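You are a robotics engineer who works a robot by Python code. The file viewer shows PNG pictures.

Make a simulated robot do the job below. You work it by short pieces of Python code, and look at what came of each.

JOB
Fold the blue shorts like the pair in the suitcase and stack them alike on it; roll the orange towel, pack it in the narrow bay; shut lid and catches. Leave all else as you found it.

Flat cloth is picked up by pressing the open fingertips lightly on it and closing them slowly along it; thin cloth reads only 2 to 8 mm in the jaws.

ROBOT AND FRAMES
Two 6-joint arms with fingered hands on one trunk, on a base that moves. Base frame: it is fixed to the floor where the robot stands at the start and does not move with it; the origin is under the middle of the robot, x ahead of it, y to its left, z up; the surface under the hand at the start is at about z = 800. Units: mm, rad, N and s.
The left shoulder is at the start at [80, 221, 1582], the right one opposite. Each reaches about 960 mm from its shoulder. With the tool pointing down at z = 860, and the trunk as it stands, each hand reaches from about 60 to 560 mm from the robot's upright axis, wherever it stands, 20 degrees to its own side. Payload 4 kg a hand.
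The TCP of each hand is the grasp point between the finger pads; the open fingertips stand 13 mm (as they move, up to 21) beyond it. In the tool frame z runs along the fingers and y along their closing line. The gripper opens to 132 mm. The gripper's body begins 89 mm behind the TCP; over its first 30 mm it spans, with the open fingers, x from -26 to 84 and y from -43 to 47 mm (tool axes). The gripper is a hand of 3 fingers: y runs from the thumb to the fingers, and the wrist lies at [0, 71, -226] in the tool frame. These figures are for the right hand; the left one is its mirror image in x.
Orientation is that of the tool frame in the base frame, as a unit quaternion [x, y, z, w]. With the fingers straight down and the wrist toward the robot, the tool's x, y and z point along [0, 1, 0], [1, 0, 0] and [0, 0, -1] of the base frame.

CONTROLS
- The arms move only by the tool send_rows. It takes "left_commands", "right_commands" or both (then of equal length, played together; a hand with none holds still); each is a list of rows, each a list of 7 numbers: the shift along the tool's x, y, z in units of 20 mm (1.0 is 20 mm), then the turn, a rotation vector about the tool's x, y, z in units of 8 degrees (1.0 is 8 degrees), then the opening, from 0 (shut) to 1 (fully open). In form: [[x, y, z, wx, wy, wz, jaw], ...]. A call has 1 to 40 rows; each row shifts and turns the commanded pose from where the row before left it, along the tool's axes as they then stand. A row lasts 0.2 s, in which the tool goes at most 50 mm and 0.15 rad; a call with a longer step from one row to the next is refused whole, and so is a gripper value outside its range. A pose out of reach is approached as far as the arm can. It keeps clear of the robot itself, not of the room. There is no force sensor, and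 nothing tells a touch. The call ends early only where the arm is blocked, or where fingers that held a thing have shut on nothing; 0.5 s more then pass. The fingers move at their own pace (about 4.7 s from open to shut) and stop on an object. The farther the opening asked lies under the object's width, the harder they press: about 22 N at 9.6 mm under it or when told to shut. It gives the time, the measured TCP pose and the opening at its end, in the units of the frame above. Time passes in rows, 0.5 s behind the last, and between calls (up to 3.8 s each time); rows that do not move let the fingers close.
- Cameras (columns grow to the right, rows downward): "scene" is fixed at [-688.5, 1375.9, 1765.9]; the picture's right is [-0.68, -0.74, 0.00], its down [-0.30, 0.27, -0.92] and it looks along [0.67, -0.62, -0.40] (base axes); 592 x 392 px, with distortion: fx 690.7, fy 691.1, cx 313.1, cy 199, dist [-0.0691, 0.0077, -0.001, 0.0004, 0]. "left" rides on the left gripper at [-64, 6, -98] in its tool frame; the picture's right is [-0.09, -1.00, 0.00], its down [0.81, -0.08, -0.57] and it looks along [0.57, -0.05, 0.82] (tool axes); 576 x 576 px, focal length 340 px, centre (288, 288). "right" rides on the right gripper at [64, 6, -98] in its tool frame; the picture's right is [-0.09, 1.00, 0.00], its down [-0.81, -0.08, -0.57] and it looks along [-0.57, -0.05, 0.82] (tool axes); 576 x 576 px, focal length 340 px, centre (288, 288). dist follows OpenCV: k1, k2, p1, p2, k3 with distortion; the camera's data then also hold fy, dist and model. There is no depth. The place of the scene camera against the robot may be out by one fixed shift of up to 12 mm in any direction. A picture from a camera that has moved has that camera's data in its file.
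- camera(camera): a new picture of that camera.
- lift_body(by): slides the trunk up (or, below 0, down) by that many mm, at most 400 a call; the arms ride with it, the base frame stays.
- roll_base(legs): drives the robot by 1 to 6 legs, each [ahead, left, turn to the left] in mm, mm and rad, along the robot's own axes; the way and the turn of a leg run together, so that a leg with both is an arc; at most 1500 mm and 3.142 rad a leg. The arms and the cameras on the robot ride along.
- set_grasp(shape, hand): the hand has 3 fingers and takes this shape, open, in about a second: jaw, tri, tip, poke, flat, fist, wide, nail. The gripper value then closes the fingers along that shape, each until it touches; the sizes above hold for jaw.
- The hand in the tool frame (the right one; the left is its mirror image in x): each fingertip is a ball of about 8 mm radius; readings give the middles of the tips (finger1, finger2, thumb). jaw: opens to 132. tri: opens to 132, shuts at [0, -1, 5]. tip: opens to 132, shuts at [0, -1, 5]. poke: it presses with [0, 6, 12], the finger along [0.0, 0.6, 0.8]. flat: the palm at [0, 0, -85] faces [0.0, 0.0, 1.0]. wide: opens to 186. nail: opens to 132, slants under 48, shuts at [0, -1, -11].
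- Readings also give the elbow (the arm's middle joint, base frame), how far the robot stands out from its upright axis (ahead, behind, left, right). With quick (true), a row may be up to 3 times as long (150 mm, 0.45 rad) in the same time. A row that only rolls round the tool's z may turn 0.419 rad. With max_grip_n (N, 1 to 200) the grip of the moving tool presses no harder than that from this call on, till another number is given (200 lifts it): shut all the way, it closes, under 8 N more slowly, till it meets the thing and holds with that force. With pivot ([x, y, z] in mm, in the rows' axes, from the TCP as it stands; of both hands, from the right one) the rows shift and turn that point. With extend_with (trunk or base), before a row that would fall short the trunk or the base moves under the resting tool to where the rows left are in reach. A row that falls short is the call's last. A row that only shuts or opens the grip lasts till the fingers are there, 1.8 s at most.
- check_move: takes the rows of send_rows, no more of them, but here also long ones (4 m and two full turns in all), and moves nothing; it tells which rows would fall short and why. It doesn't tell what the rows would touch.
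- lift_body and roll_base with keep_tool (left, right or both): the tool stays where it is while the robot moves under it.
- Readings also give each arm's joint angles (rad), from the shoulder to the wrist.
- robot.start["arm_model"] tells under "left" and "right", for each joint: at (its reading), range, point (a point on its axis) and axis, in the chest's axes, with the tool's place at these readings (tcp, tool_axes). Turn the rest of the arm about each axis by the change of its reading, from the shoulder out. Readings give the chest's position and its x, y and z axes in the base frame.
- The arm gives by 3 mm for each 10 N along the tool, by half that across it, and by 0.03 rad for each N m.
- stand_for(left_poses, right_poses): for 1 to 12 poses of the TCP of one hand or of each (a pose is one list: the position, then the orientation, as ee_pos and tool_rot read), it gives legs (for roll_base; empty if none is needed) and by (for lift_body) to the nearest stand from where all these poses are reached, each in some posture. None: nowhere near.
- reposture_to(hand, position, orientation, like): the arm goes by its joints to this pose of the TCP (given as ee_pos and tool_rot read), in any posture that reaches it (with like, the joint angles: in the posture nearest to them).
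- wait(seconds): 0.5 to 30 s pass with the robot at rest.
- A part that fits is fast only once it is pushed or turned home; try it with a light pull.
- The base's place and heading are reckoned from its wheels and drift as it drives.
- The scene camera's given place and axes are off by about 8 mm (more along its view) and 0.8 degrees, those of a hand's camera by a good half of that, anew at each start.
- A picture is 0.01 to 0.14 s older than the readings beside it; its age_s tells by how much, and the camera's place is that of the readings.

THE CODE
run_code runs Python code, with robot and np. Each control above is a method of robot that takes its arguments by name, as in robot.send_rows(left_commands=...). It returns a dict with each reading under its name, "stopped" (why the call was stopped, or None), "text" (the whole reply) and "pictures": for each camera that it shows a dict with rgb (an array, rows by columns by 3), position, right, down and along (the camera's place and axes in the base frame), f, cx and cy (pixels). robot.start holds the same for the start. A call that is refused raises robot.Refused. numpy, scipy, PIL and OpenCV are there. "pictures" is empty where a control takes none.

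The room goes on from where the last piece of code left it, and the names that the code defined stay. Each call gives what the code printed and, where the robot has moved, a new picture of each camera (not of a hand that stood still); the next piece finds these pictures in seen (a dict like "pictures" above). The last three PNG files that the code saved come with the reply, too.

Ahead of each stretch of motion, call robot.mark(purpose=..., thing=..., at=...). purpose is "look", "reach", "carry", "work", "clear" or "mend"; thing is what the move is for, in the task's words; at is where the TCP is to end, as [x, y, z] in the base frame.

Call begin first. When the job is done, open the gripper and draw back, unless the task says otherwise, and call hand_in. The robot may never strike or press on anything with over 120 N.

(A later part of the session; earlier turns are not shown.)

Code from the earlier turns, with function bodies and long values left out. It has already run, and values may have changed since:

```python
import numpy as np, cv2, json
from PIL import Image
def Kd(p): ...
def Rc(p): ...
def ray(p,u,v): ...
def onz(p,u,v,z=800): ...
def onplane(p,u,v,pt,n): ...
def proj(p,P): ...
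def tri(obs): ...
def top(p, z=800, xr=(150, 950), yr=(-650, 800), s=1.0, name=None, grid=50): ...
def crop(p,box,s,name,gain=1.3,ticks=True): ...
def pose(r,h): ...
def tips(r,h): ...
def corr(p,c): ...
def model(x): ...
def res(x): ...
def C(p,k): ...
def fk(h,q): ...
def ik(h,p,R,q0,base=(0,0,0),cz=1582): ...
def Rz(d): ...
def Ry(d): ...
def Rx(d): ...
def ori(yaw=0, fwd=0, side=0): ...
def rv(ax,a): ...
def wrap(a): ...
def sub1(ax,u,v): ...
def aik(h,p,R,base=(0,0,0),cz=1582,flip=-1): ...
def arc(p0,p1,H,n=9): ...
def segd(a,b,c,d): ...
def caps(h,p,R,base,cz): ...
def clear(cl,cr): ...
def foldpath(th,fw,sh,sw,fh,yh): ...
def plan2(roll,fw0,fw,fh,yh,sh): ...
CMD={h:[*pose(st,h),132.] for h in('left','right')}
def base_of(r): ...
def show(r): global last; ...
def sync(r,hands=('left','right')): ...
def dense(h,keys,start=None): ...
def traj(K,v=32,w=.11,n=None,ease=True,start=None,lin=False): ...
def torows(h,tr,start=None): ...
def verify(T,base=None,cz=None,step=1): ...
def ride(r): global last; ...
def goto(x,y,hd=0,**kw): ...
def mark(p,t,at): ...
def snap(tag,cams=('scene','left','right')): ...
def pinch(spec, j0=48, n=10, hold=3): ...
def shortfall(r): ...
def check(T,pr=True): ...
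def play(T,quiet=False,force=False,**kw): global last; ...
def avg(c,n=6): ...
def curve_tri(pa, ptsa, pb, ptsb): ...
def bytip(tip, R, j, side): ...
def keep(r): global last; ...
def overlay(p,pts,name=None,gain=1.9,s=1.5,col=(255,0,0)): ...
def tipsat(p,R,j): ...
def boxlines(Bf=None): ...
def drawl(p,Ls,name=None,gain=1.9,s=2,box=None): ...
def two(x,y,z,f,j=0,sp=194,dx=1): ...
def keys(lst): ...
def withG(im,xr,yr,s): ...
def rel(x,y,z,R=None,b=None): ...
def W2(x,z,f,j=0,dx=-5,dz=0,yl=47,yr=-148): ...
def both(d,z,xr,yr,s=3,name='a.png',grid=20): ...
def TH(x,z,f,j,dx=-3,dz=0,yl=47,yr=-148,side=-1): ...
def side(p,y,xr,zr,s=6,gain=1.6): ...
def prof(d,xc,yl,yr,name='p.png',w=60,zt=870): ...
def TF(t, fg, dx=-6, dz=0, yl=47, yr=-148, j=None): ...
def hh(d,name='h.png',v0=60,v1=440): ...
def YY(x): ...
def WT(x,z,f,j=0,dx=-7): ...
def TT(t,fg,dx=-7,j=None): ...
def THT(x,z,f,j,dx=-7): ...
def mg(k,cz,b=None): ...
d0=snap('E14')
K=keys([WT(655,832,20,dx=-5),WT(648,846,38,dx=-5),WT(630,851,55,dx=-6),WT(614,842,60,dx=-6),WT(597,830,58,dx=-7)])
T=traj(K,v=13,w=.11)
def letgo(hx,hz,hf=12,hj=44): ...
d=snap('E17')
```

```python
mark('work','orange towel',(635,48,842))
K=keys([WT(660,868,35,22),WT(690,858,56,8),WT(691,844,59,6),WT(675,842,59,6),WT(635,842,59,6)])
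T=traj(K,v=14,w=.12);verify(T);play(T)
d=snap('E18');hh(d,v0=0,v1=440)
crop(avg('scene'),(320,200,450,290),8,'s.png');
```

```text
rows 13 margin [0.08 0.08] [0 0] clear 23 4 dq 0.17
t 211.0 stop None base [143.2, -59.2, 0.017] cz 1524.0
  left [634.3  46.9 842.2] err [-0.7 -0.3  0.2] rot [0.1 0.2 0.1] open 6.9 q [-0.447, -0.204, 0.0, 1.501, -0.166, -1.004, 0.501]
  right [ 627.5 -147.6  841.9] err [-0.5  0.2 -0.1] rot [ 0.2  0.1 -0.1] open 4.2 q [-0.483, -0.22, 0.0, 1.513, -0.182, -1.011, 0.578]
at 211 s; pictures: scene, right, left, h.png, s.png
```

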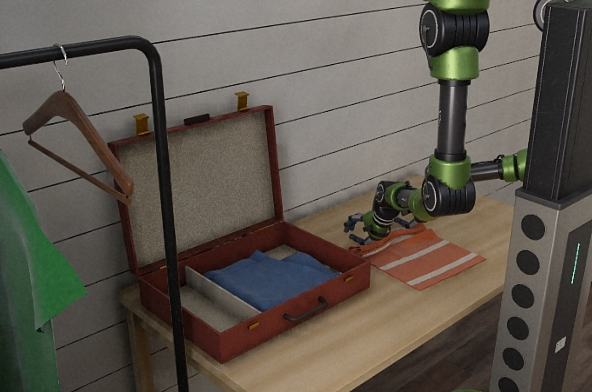

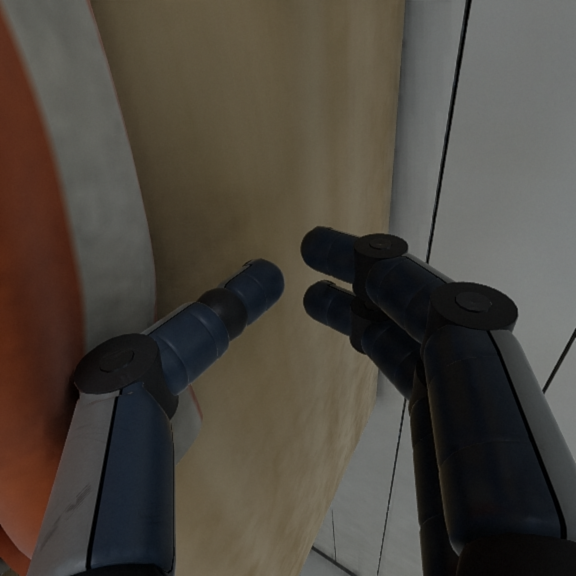

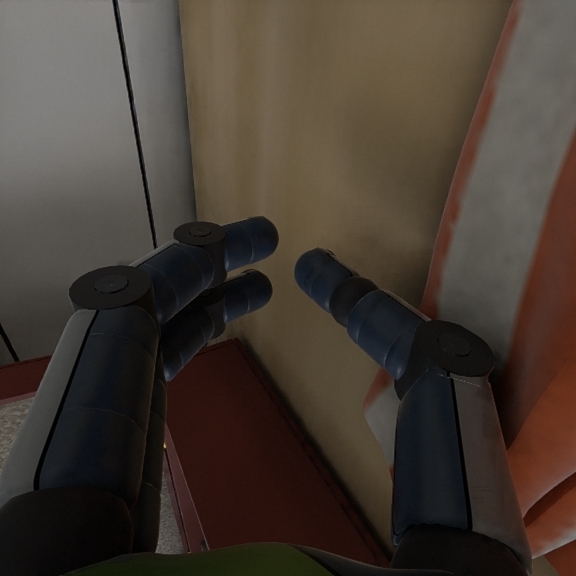

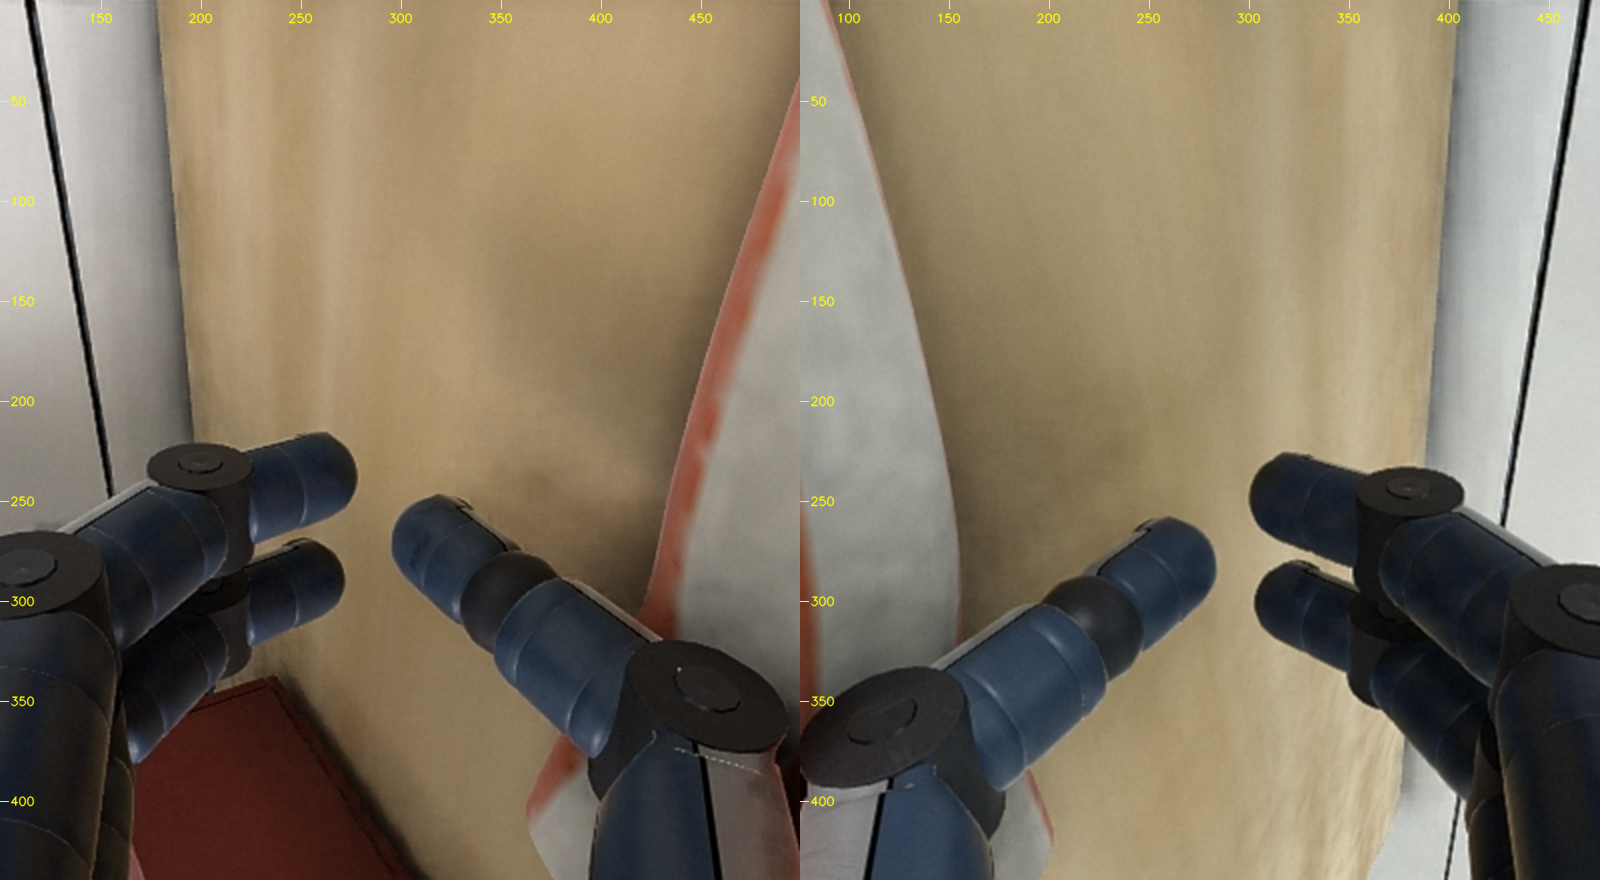

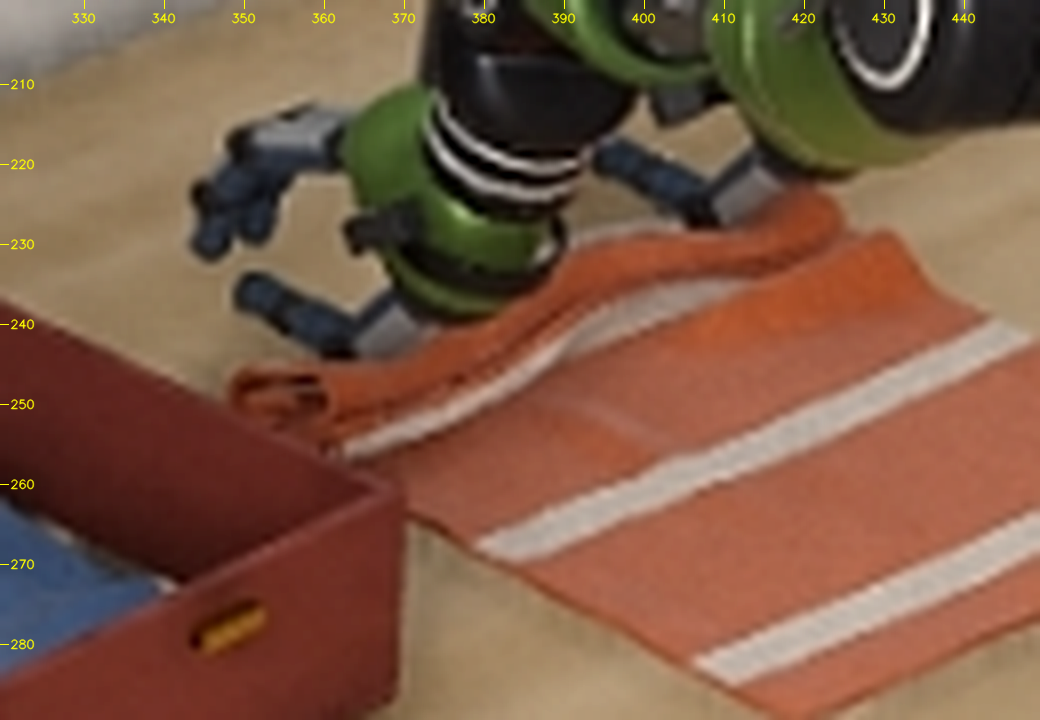

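```python
mark('mend','orange towel',(690,46,840))
K=keys([WT(640,839,59,6),WT(690,839,59,6),WT(690,858,54,12),WT(650,870,28,28),WT(630,862,12,34)])
T=traj(K,v=15,w=.12);verify(T);play(T)
d=snap('E19')
both(d,815,(500,680),(-230,130),s=3,name='a.png')
prof(d,620,93,-196,w=70)
crop(avg('scene'),(320,200,450,290),8,'s.png');
```

```text
rows 13 margin [0.04 0.04] [12 12] clear 23 6 dq 0.16
t 214.4 stop None base [143.2, -59.2, 0.017] cz 1523.9
  left [629.5  46.9 862.4] err [-0.5 -0.5  0.4] rot [ 0.1 -0.1  0.2] open 32.4 q [-0.283, 0.178, 0.0, 1.321, 0.131, -1.965, 0.29]
  right [ 623.3 -147.7  862.5] err [ 0.3 -0.   0.5] rot [ 0.  -0.2  0. ] open 30.9 q [-0.291, 0.154, 0.0, 1.353, 0.154, -1.967, 0.333]
at 214 s; pictures: scene, right, left, a.png, p.png, s.png
```

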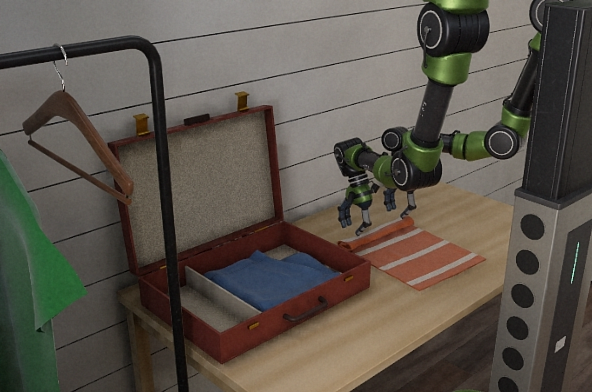

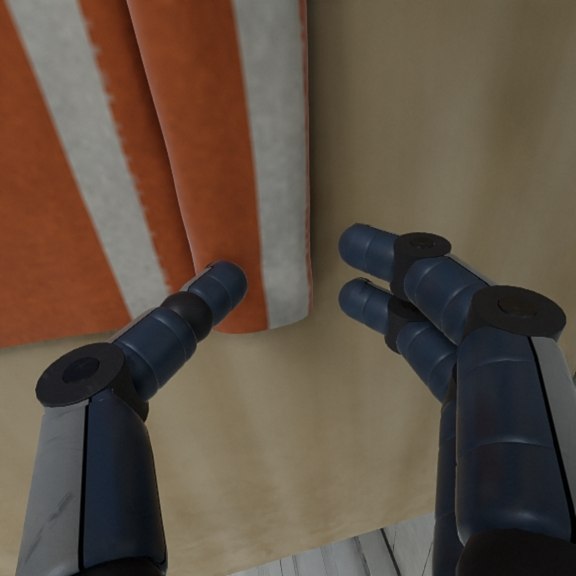

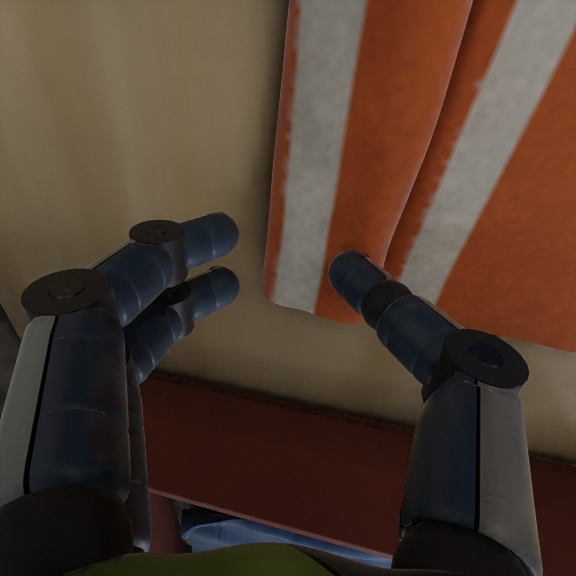

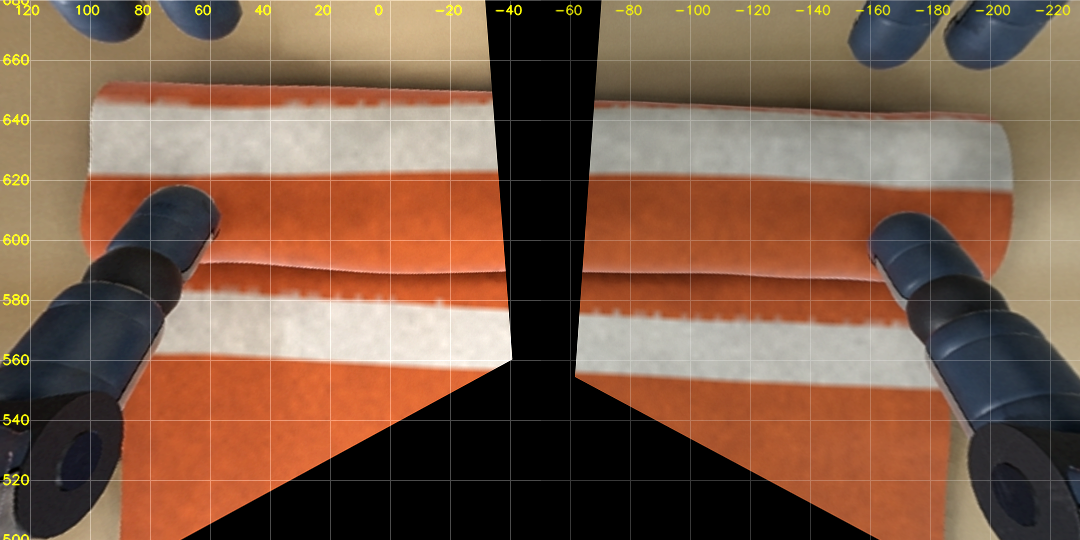

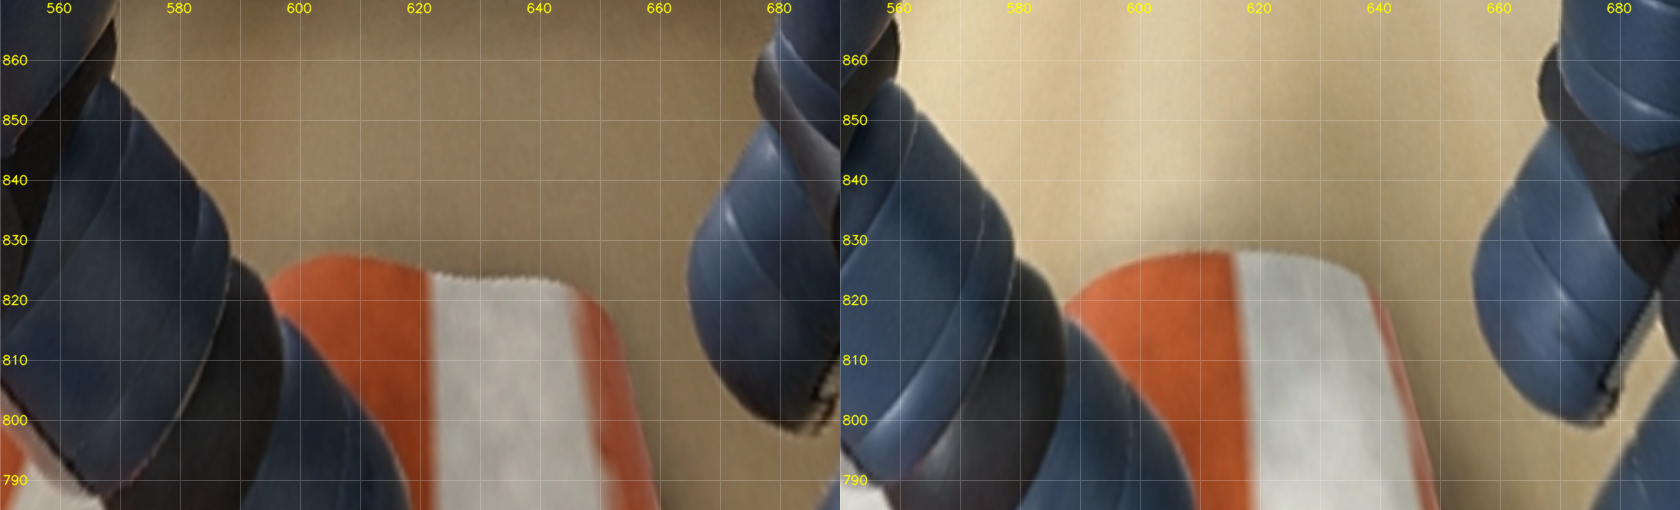

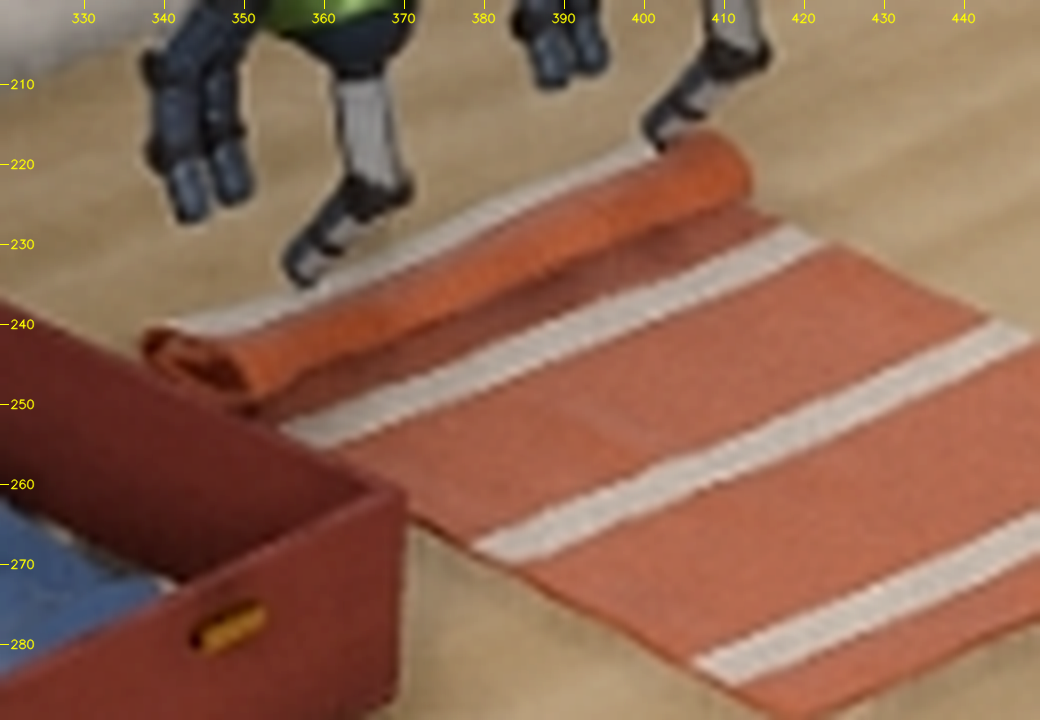

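```python
def scoop(xt,xf,zt,zf,dx):
    mark('reach','orange towel',TT((xt,zt),(xf,zf))['left'][0])
    K=keys([TT((xt,zt+13),(xf,zt+14),dx=dx),TT((xt,zt),(xf,zf),dx=dx)])
    T=traj(K,v=13,w=.11)
    K=keys([TT((xt,zt),(xf-8,zf+.5),dx=dx),TT((xt+.5,zt),(xt+28,zt-1),dx=dx),TT((xt+1,zt+.5),(xt+25,zt+3),dx=dx)])
    n=max(4,int(np.ceil((xf-xt-25)/4)))
    T2=traj(K,n=n,ease=False,lin=True,start={h:T[h][-1] for h in T})
    for h in T2: T2[h]+=[(T2[h][-1][0],T2[h][-1][1],0)]
    verify(T);play(T,quiet=True)
    mark('work','orange towel',T2['left'][-1][0]);r=play(T2);return r
scoop(622,662,822,817.5,-8)
d=snap('E20');hh(d)
crop(avg('scene'),(320,200,430,270),9,'s.png');
```

```text
rows 5 margin [0.01 0.02] [4 1] clear 23 0 dq 0.25
t 218.3 stop None base [143.3, -59.2, 0.017] cz 1524.0
  left [633.8  47.2 828. ] err [-0.7  0.  -0.2] rot [0.1 0.  0.2] open 4.8 q [-0.265, 0.298, 0.0, 1.038, 0.145, -1.913, 0.258]
  right [ 625.7 -147.9  828.1] err [-0.8 -0.1 -0.1] rot [0.  0.1 0. ] open 7.2 q [-0.272, 0.262, 0.0, 1.093, 0.171, -1.922, 0.302]
at 218 s; pictures: scene, right, left, h.png, s.png
```

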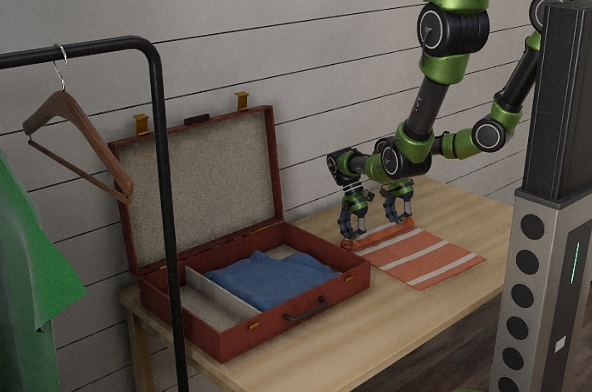

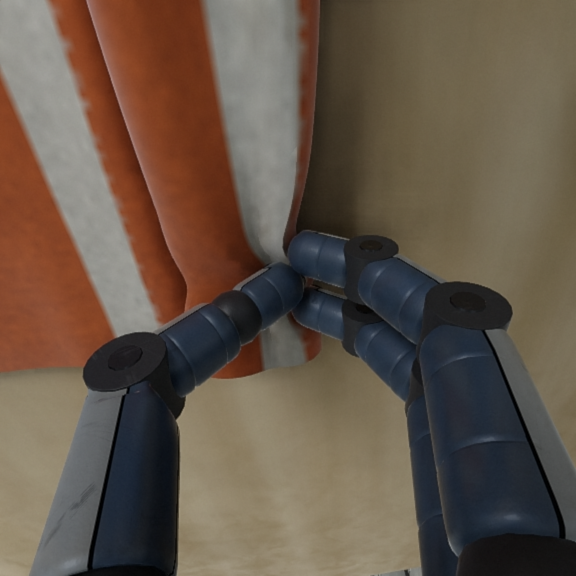

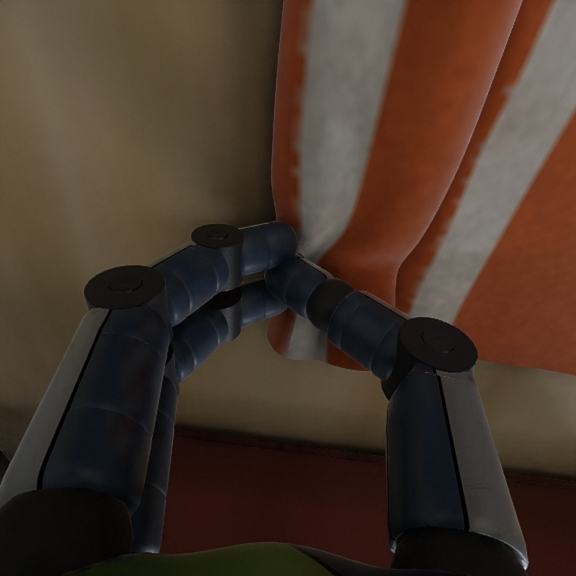

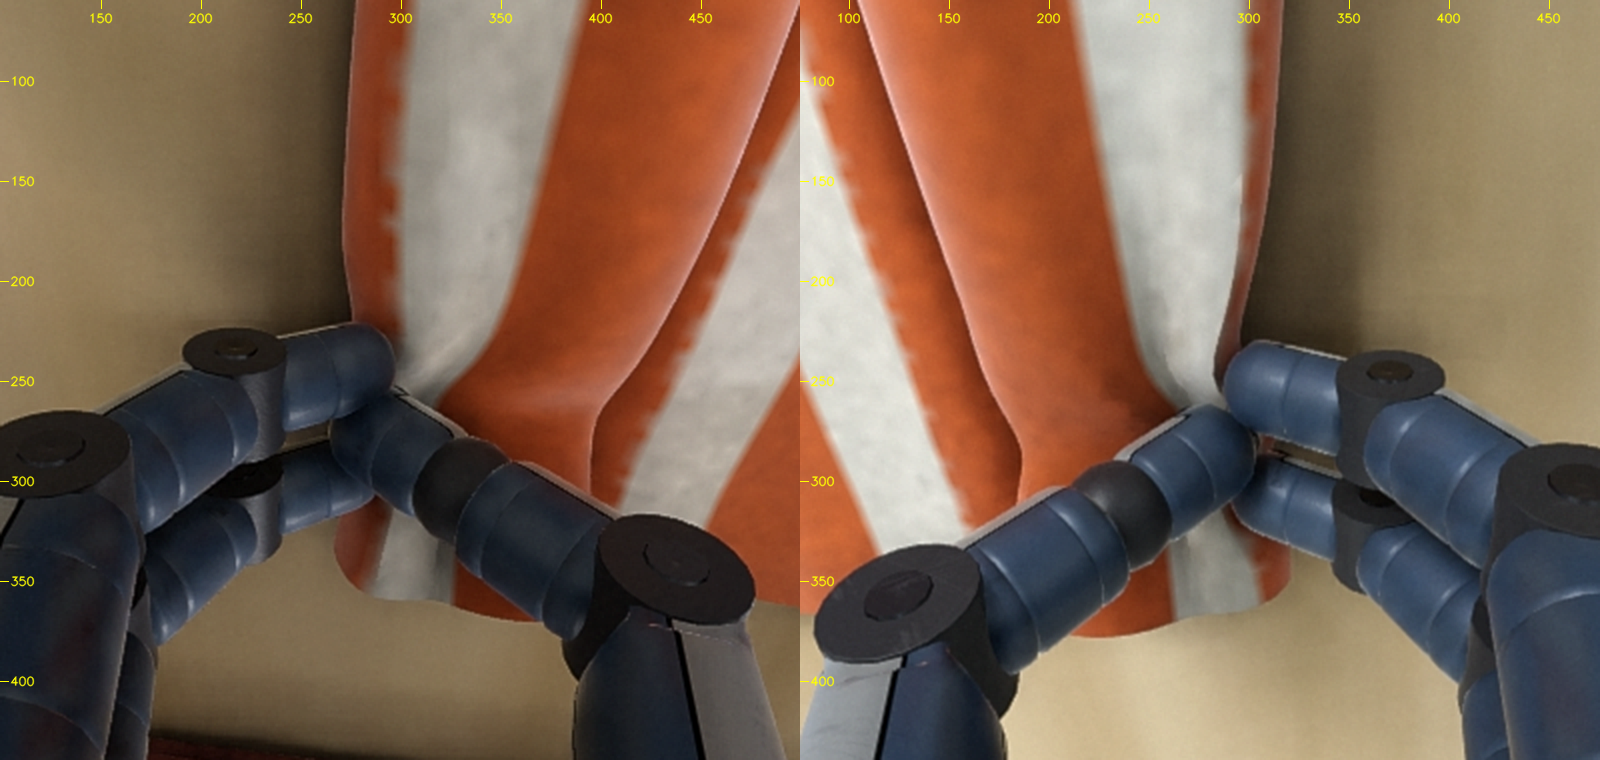

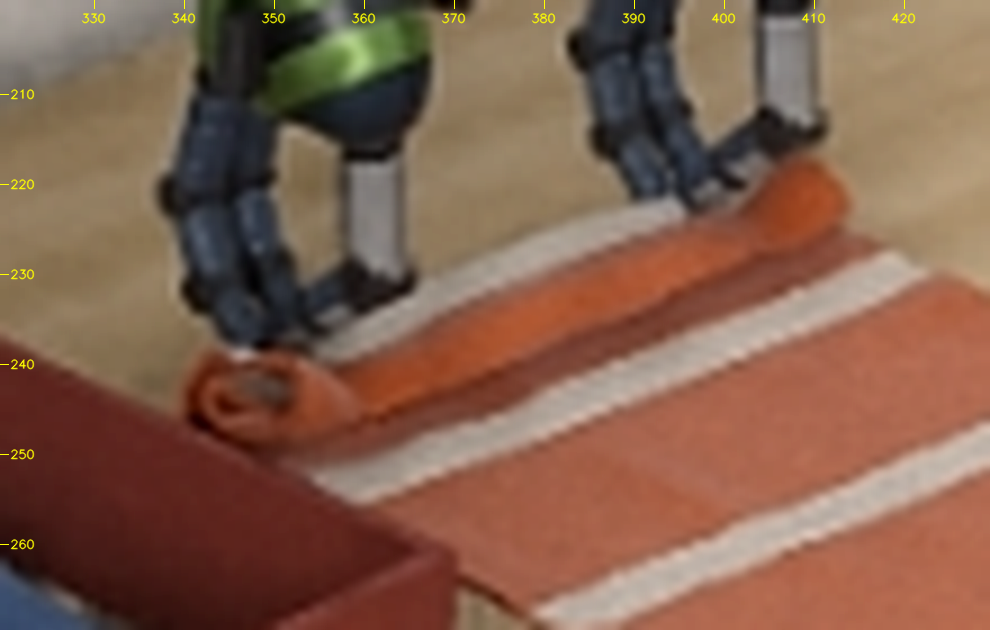

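```python
mark('work','orange towel',(645,47,857))
K=keys([WT(660,833,14,dx=-8),WT(683,836,22,dx=-8),WT(672,850,38,dx=-8),WT(645,858,52,dx=-8)])
T=traj(K,v=14,w=.11);verify(T);play(T)
d=snap('E21');hh(d)
crop(avg('scene'),(315,195,425,265),9,'s.png');
```

```text
rows 10 margin [0.12 0.11] [0 0] clear 23 4 dq 0.11
t 220.9 stop None base [143.2, -59.2, 0.017] cz 1524.0
  left [645.   46.2 857.9] err [ 0.  -0.6 -0.1] rot [-0.1  0.4  0.2] open 0.6 q [-0.4, -0.154, 0.0, 1.559, -0.08, -1.215, 0.41]
  right [ 636.6 -148.9  857.7] err [-0.4 -0.7 -0.3] rot [ 0.1  0.1 -0.2] open 5.1 q [-0.429, -0.178, 0.0, 1.58, -0.094, -1.211, 0.476]
at 221 s; pictures: scene, right, left, h.png, s.png
```

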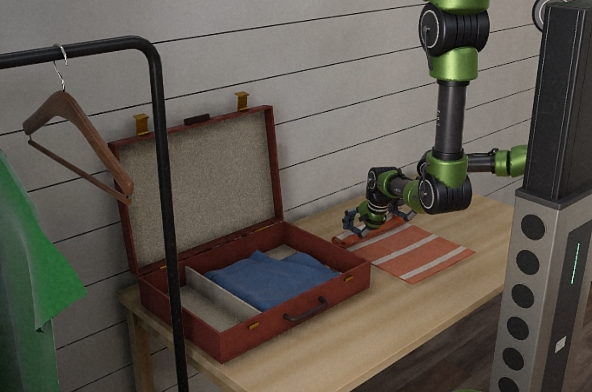

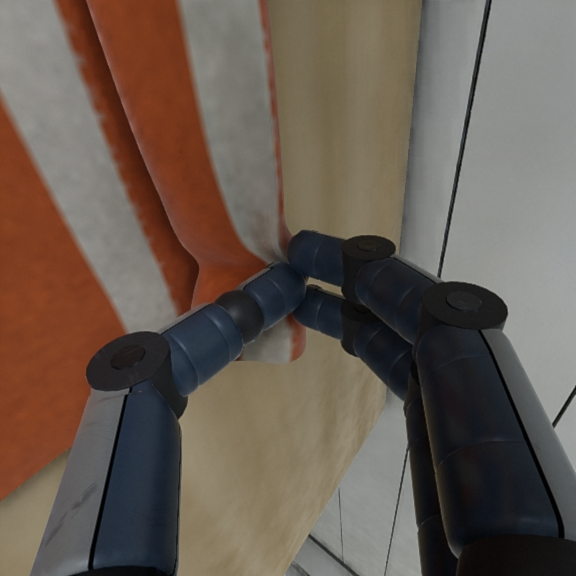

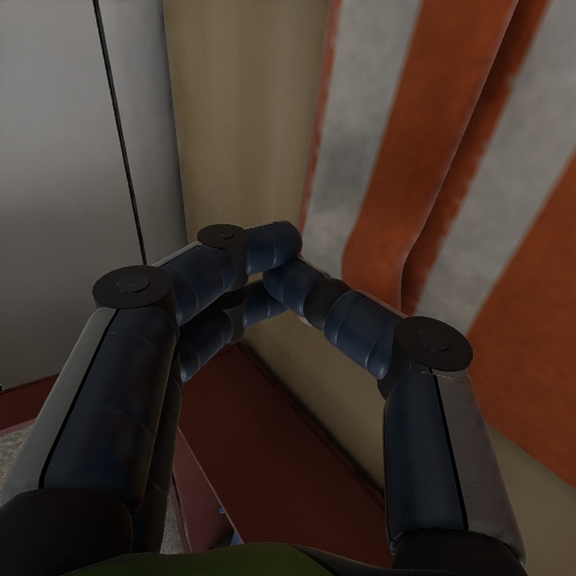

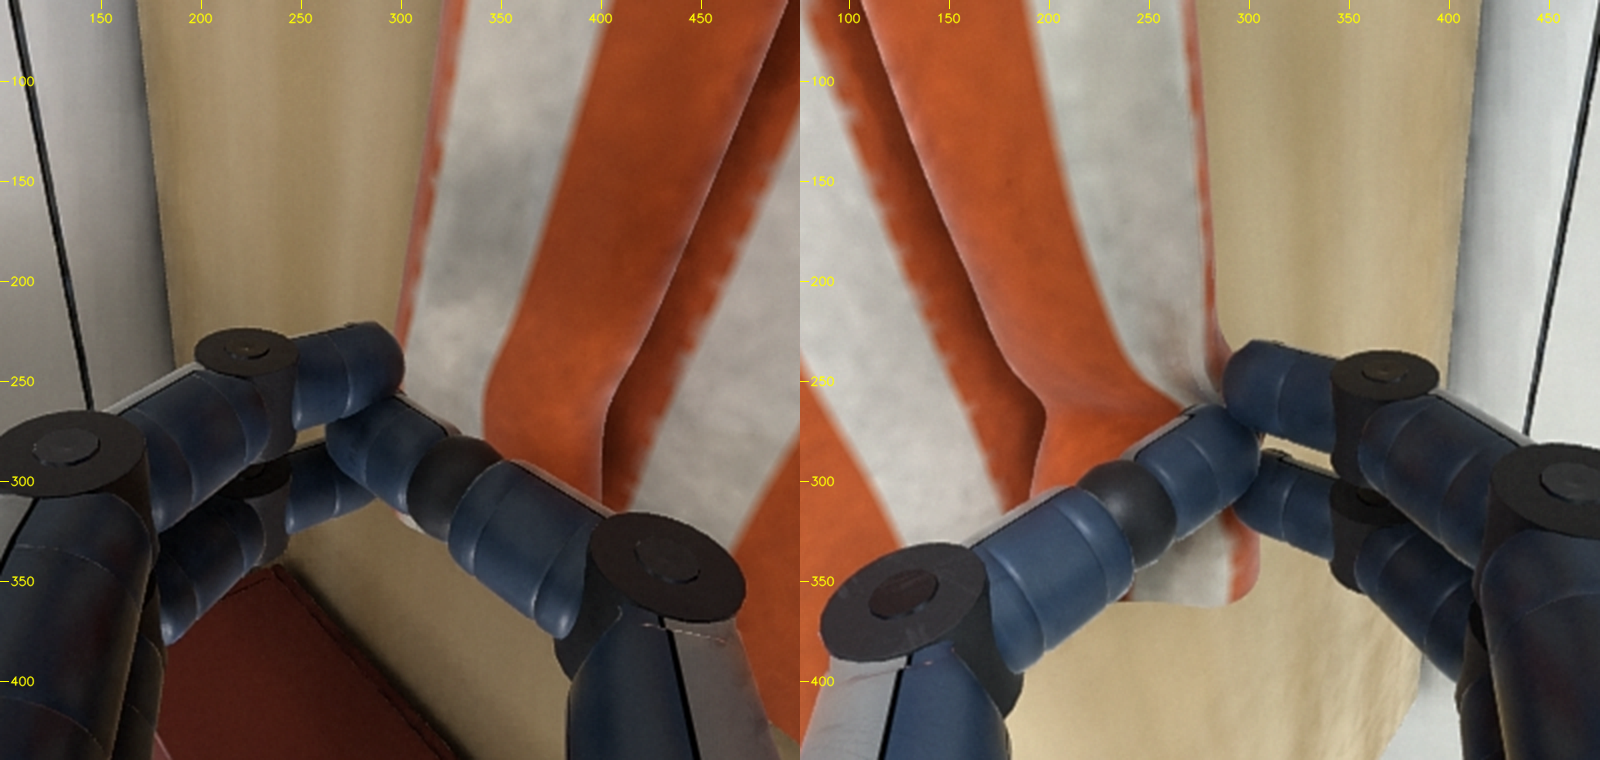

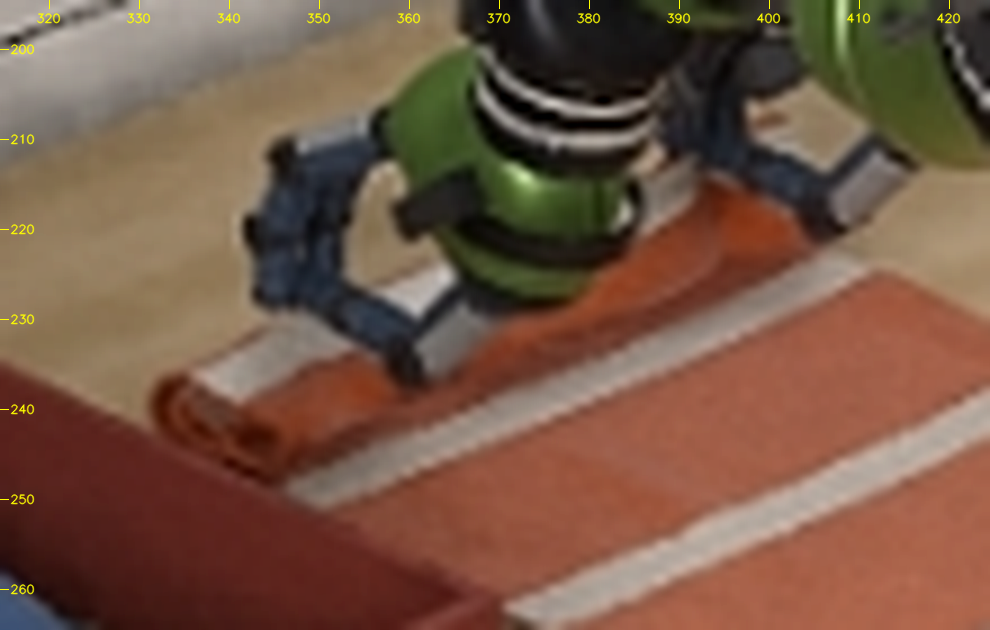

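```python
mark('mend','orange towel',(664,46,866))
a=WT(664,842,36,0,dx=-8);a['left']=(np.array([655,46,862.]),ori(0,38),24)
b_=WT(664,843,33,16,dx=-8);b_['left']=(np.array([658,46,863.]),ori(0,32),38)
K=keys([a,b_]);T=traj(K,n=7,ease=False)
T2=traj(keys([WT(662,866,14,50,dx=-8)]),n=6,ease=False,start={h:T[h][-1] for h in T})
T={h:T[h]+T2[h] for h in T};verify(T);play(T)
d=snap('E22')
both(d,815,(540,720),(-230,130),s=3,name='a.png')
prof(d,660,92,-198,w=70)
crop(avg('scene'),(315,195,425,265),9,'s.png');
```

```text
rows 13 margin [0.09 0.08] [12 12] clear 23 0 dq 0.07
t 224.1 stop None base [143.3, -59.2, 0.017] cz 1523.9
  left [661.3  45.6 865.6] err [-0.7 -0.6 -0.4] rot [-0.2 -0.  -0.2] open 48.6 q [-0.269, 0.243, 0.0, 1.244, 0.117, -1.922, 0.265]
  right [ 653.3 -148.9  865.5] err [-0.7 -0.1 -0.5] rot [ 0.1 -0.1 -0.1] open 49.2 q [-0.272, 0.211, 0.0, 1.288, 0.136, -1.93, 0.311]
at 224 s; pictures: scene, right, left, a.png, p.png, s.png
```

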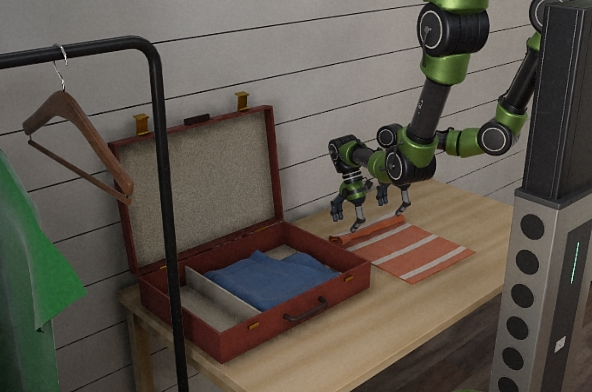

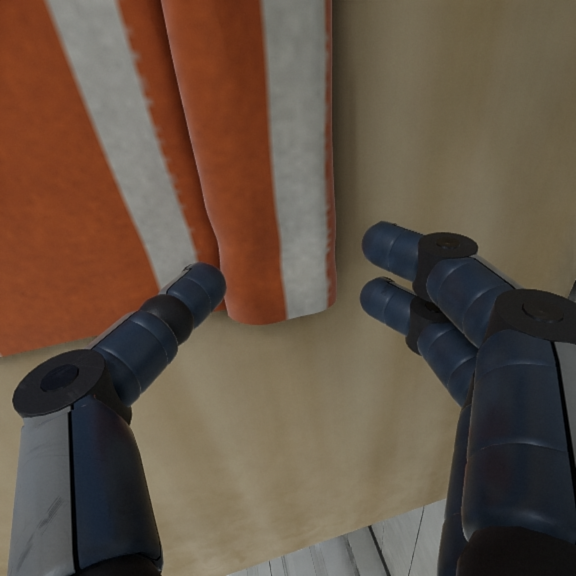

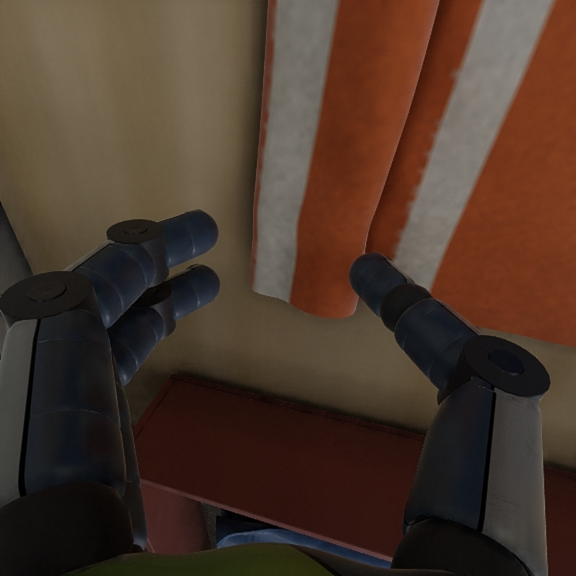

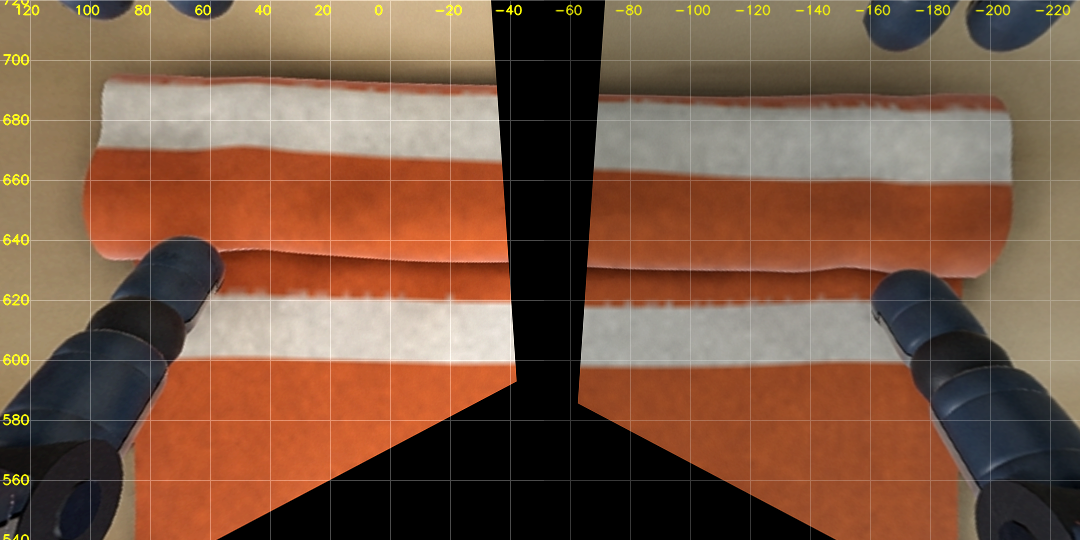

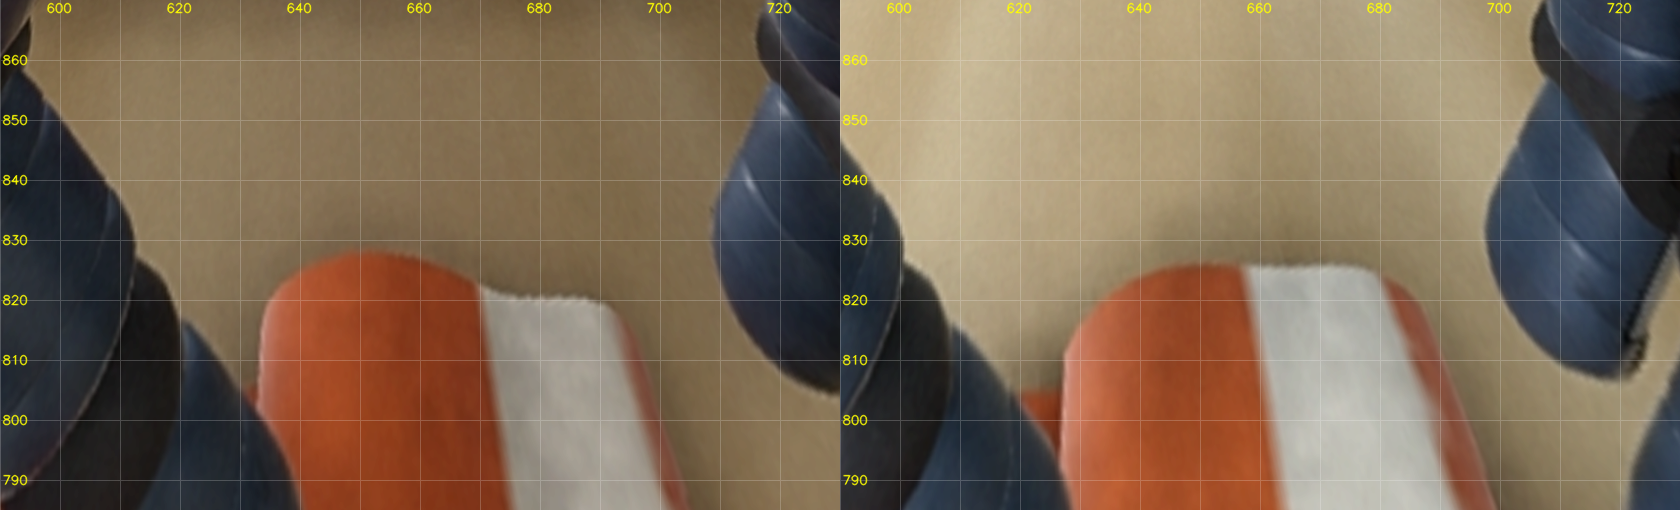

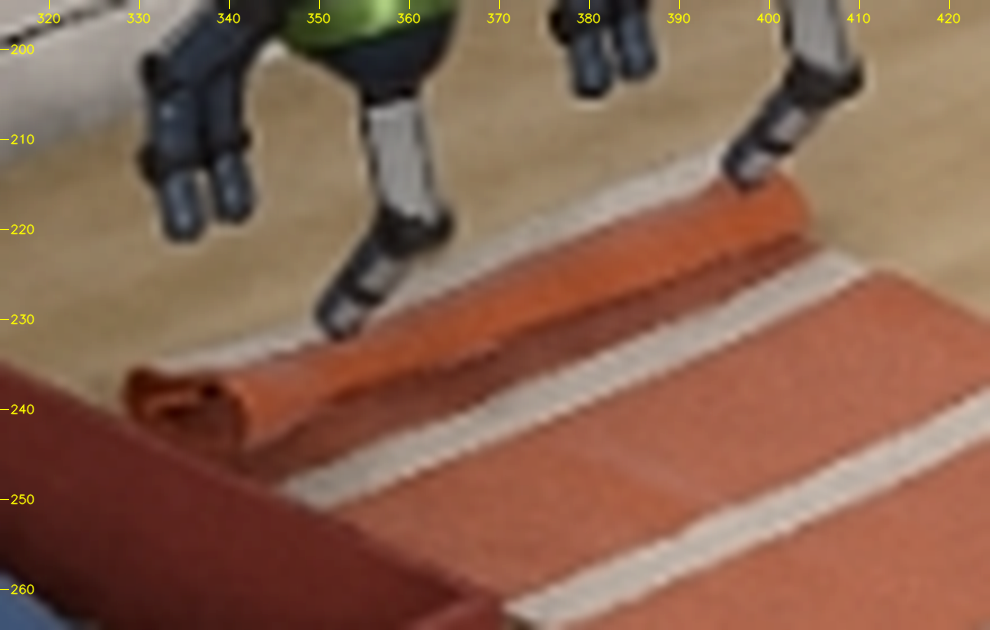

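```python
def YY(x): return dict(yl=46,yr=-149)
def scoop(xt,xf,zt,zf,dx,rise=8):
    mark('reach','orange towel',TT((xt,zt),(xf,zf))['left'][0])
    K=keys([TT((xt,zt+14),(xf,zt+16),dx=dx),TT((xt,zt),(xf,zf),dx=dx)])
    T=traj(K,v=13,w=.11)
    K=keys([TT((xt,zt),(xf-9,zf+.5),dx=dx),TT((xt+.5,zt),(xt+34,zt+rise*.25),dx=dx),TT((xt+1,zt),(xt+25,zt+rise),dx=dx)])
    n=max(4,int(np.ceil((xf-xt-25)/4.3)))
    T2=traj(K,n=n,ease=False,lin=True,start={h:T[h][-1] for h in T})
    for h in T2: T2[h]+=[(T2[h][-1][0],T2[h][-1][1],0)]
    verify(T);play(T,quiet=True)
    mark('work','orange towel',T2['left'][-1][0]);r=play(T2);return r
k=TT((651,820.5),(704,818),dx=-6);print([(cz,mg(k,cz)) for cz in (1495,1500,1505,1510)])
mark('reach','orange towel',k['left'][0])
ride(robot.lift_body(by=-20))
scoop(651,704,820.5,818,-6,rise=6)
d=snap('E23');hh(d)
crop(avg('scene'),(315,195,425,265),9,'s.png');
```

```text
[(1495, 0.06), (1500, 0.04), (1505, 0.01), (1510, -0.02)]
t 225.0 stop None base [143.3, -59.2, 0.017] cz 1504.4
  left [661.9  45.7 846.3] err [-0.1 -0.5 -0.2] rot [-0.2 -0.  -0.2] open 48.6 q [-0.269, 0.244, 0.0, 1.243, 0.117, -1.923, 0.265]
  right [ 653.4 -148.8  846.4] err [-0.6 -0.  -0.1] rot [0.2 0.2 0. ] open 49.2 q [-0.272, 0.213, 0.0, 1.286, 0.138, -1.934, 0.311]
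rows 5 margin [0.01 0.03] [4 2] clear 23 2 dq 0.2
t 230.6 stop None base [143.2, -59.2, 0.017] cz 1504.4
  left [662.5  45.3 827.5] err [-0.4 -0.7 -0.4] rot [-0.1  0.1 -0.2] open 14.7 q [-0.271, 0.265, 0.0, 1.157, 0.115, -1.862, 0.258]
  right [ 655.5 -148.9  827.9] err [-1.4  0.1  0. ] rot [-0.1  0.2 -0.2] open 12.6 q [-0.272, 0.234, 0.0, 1.204, 0.131, -1.873, 0.302]
at 231 s; pictures: scene, right, left, h.png, s.png
```

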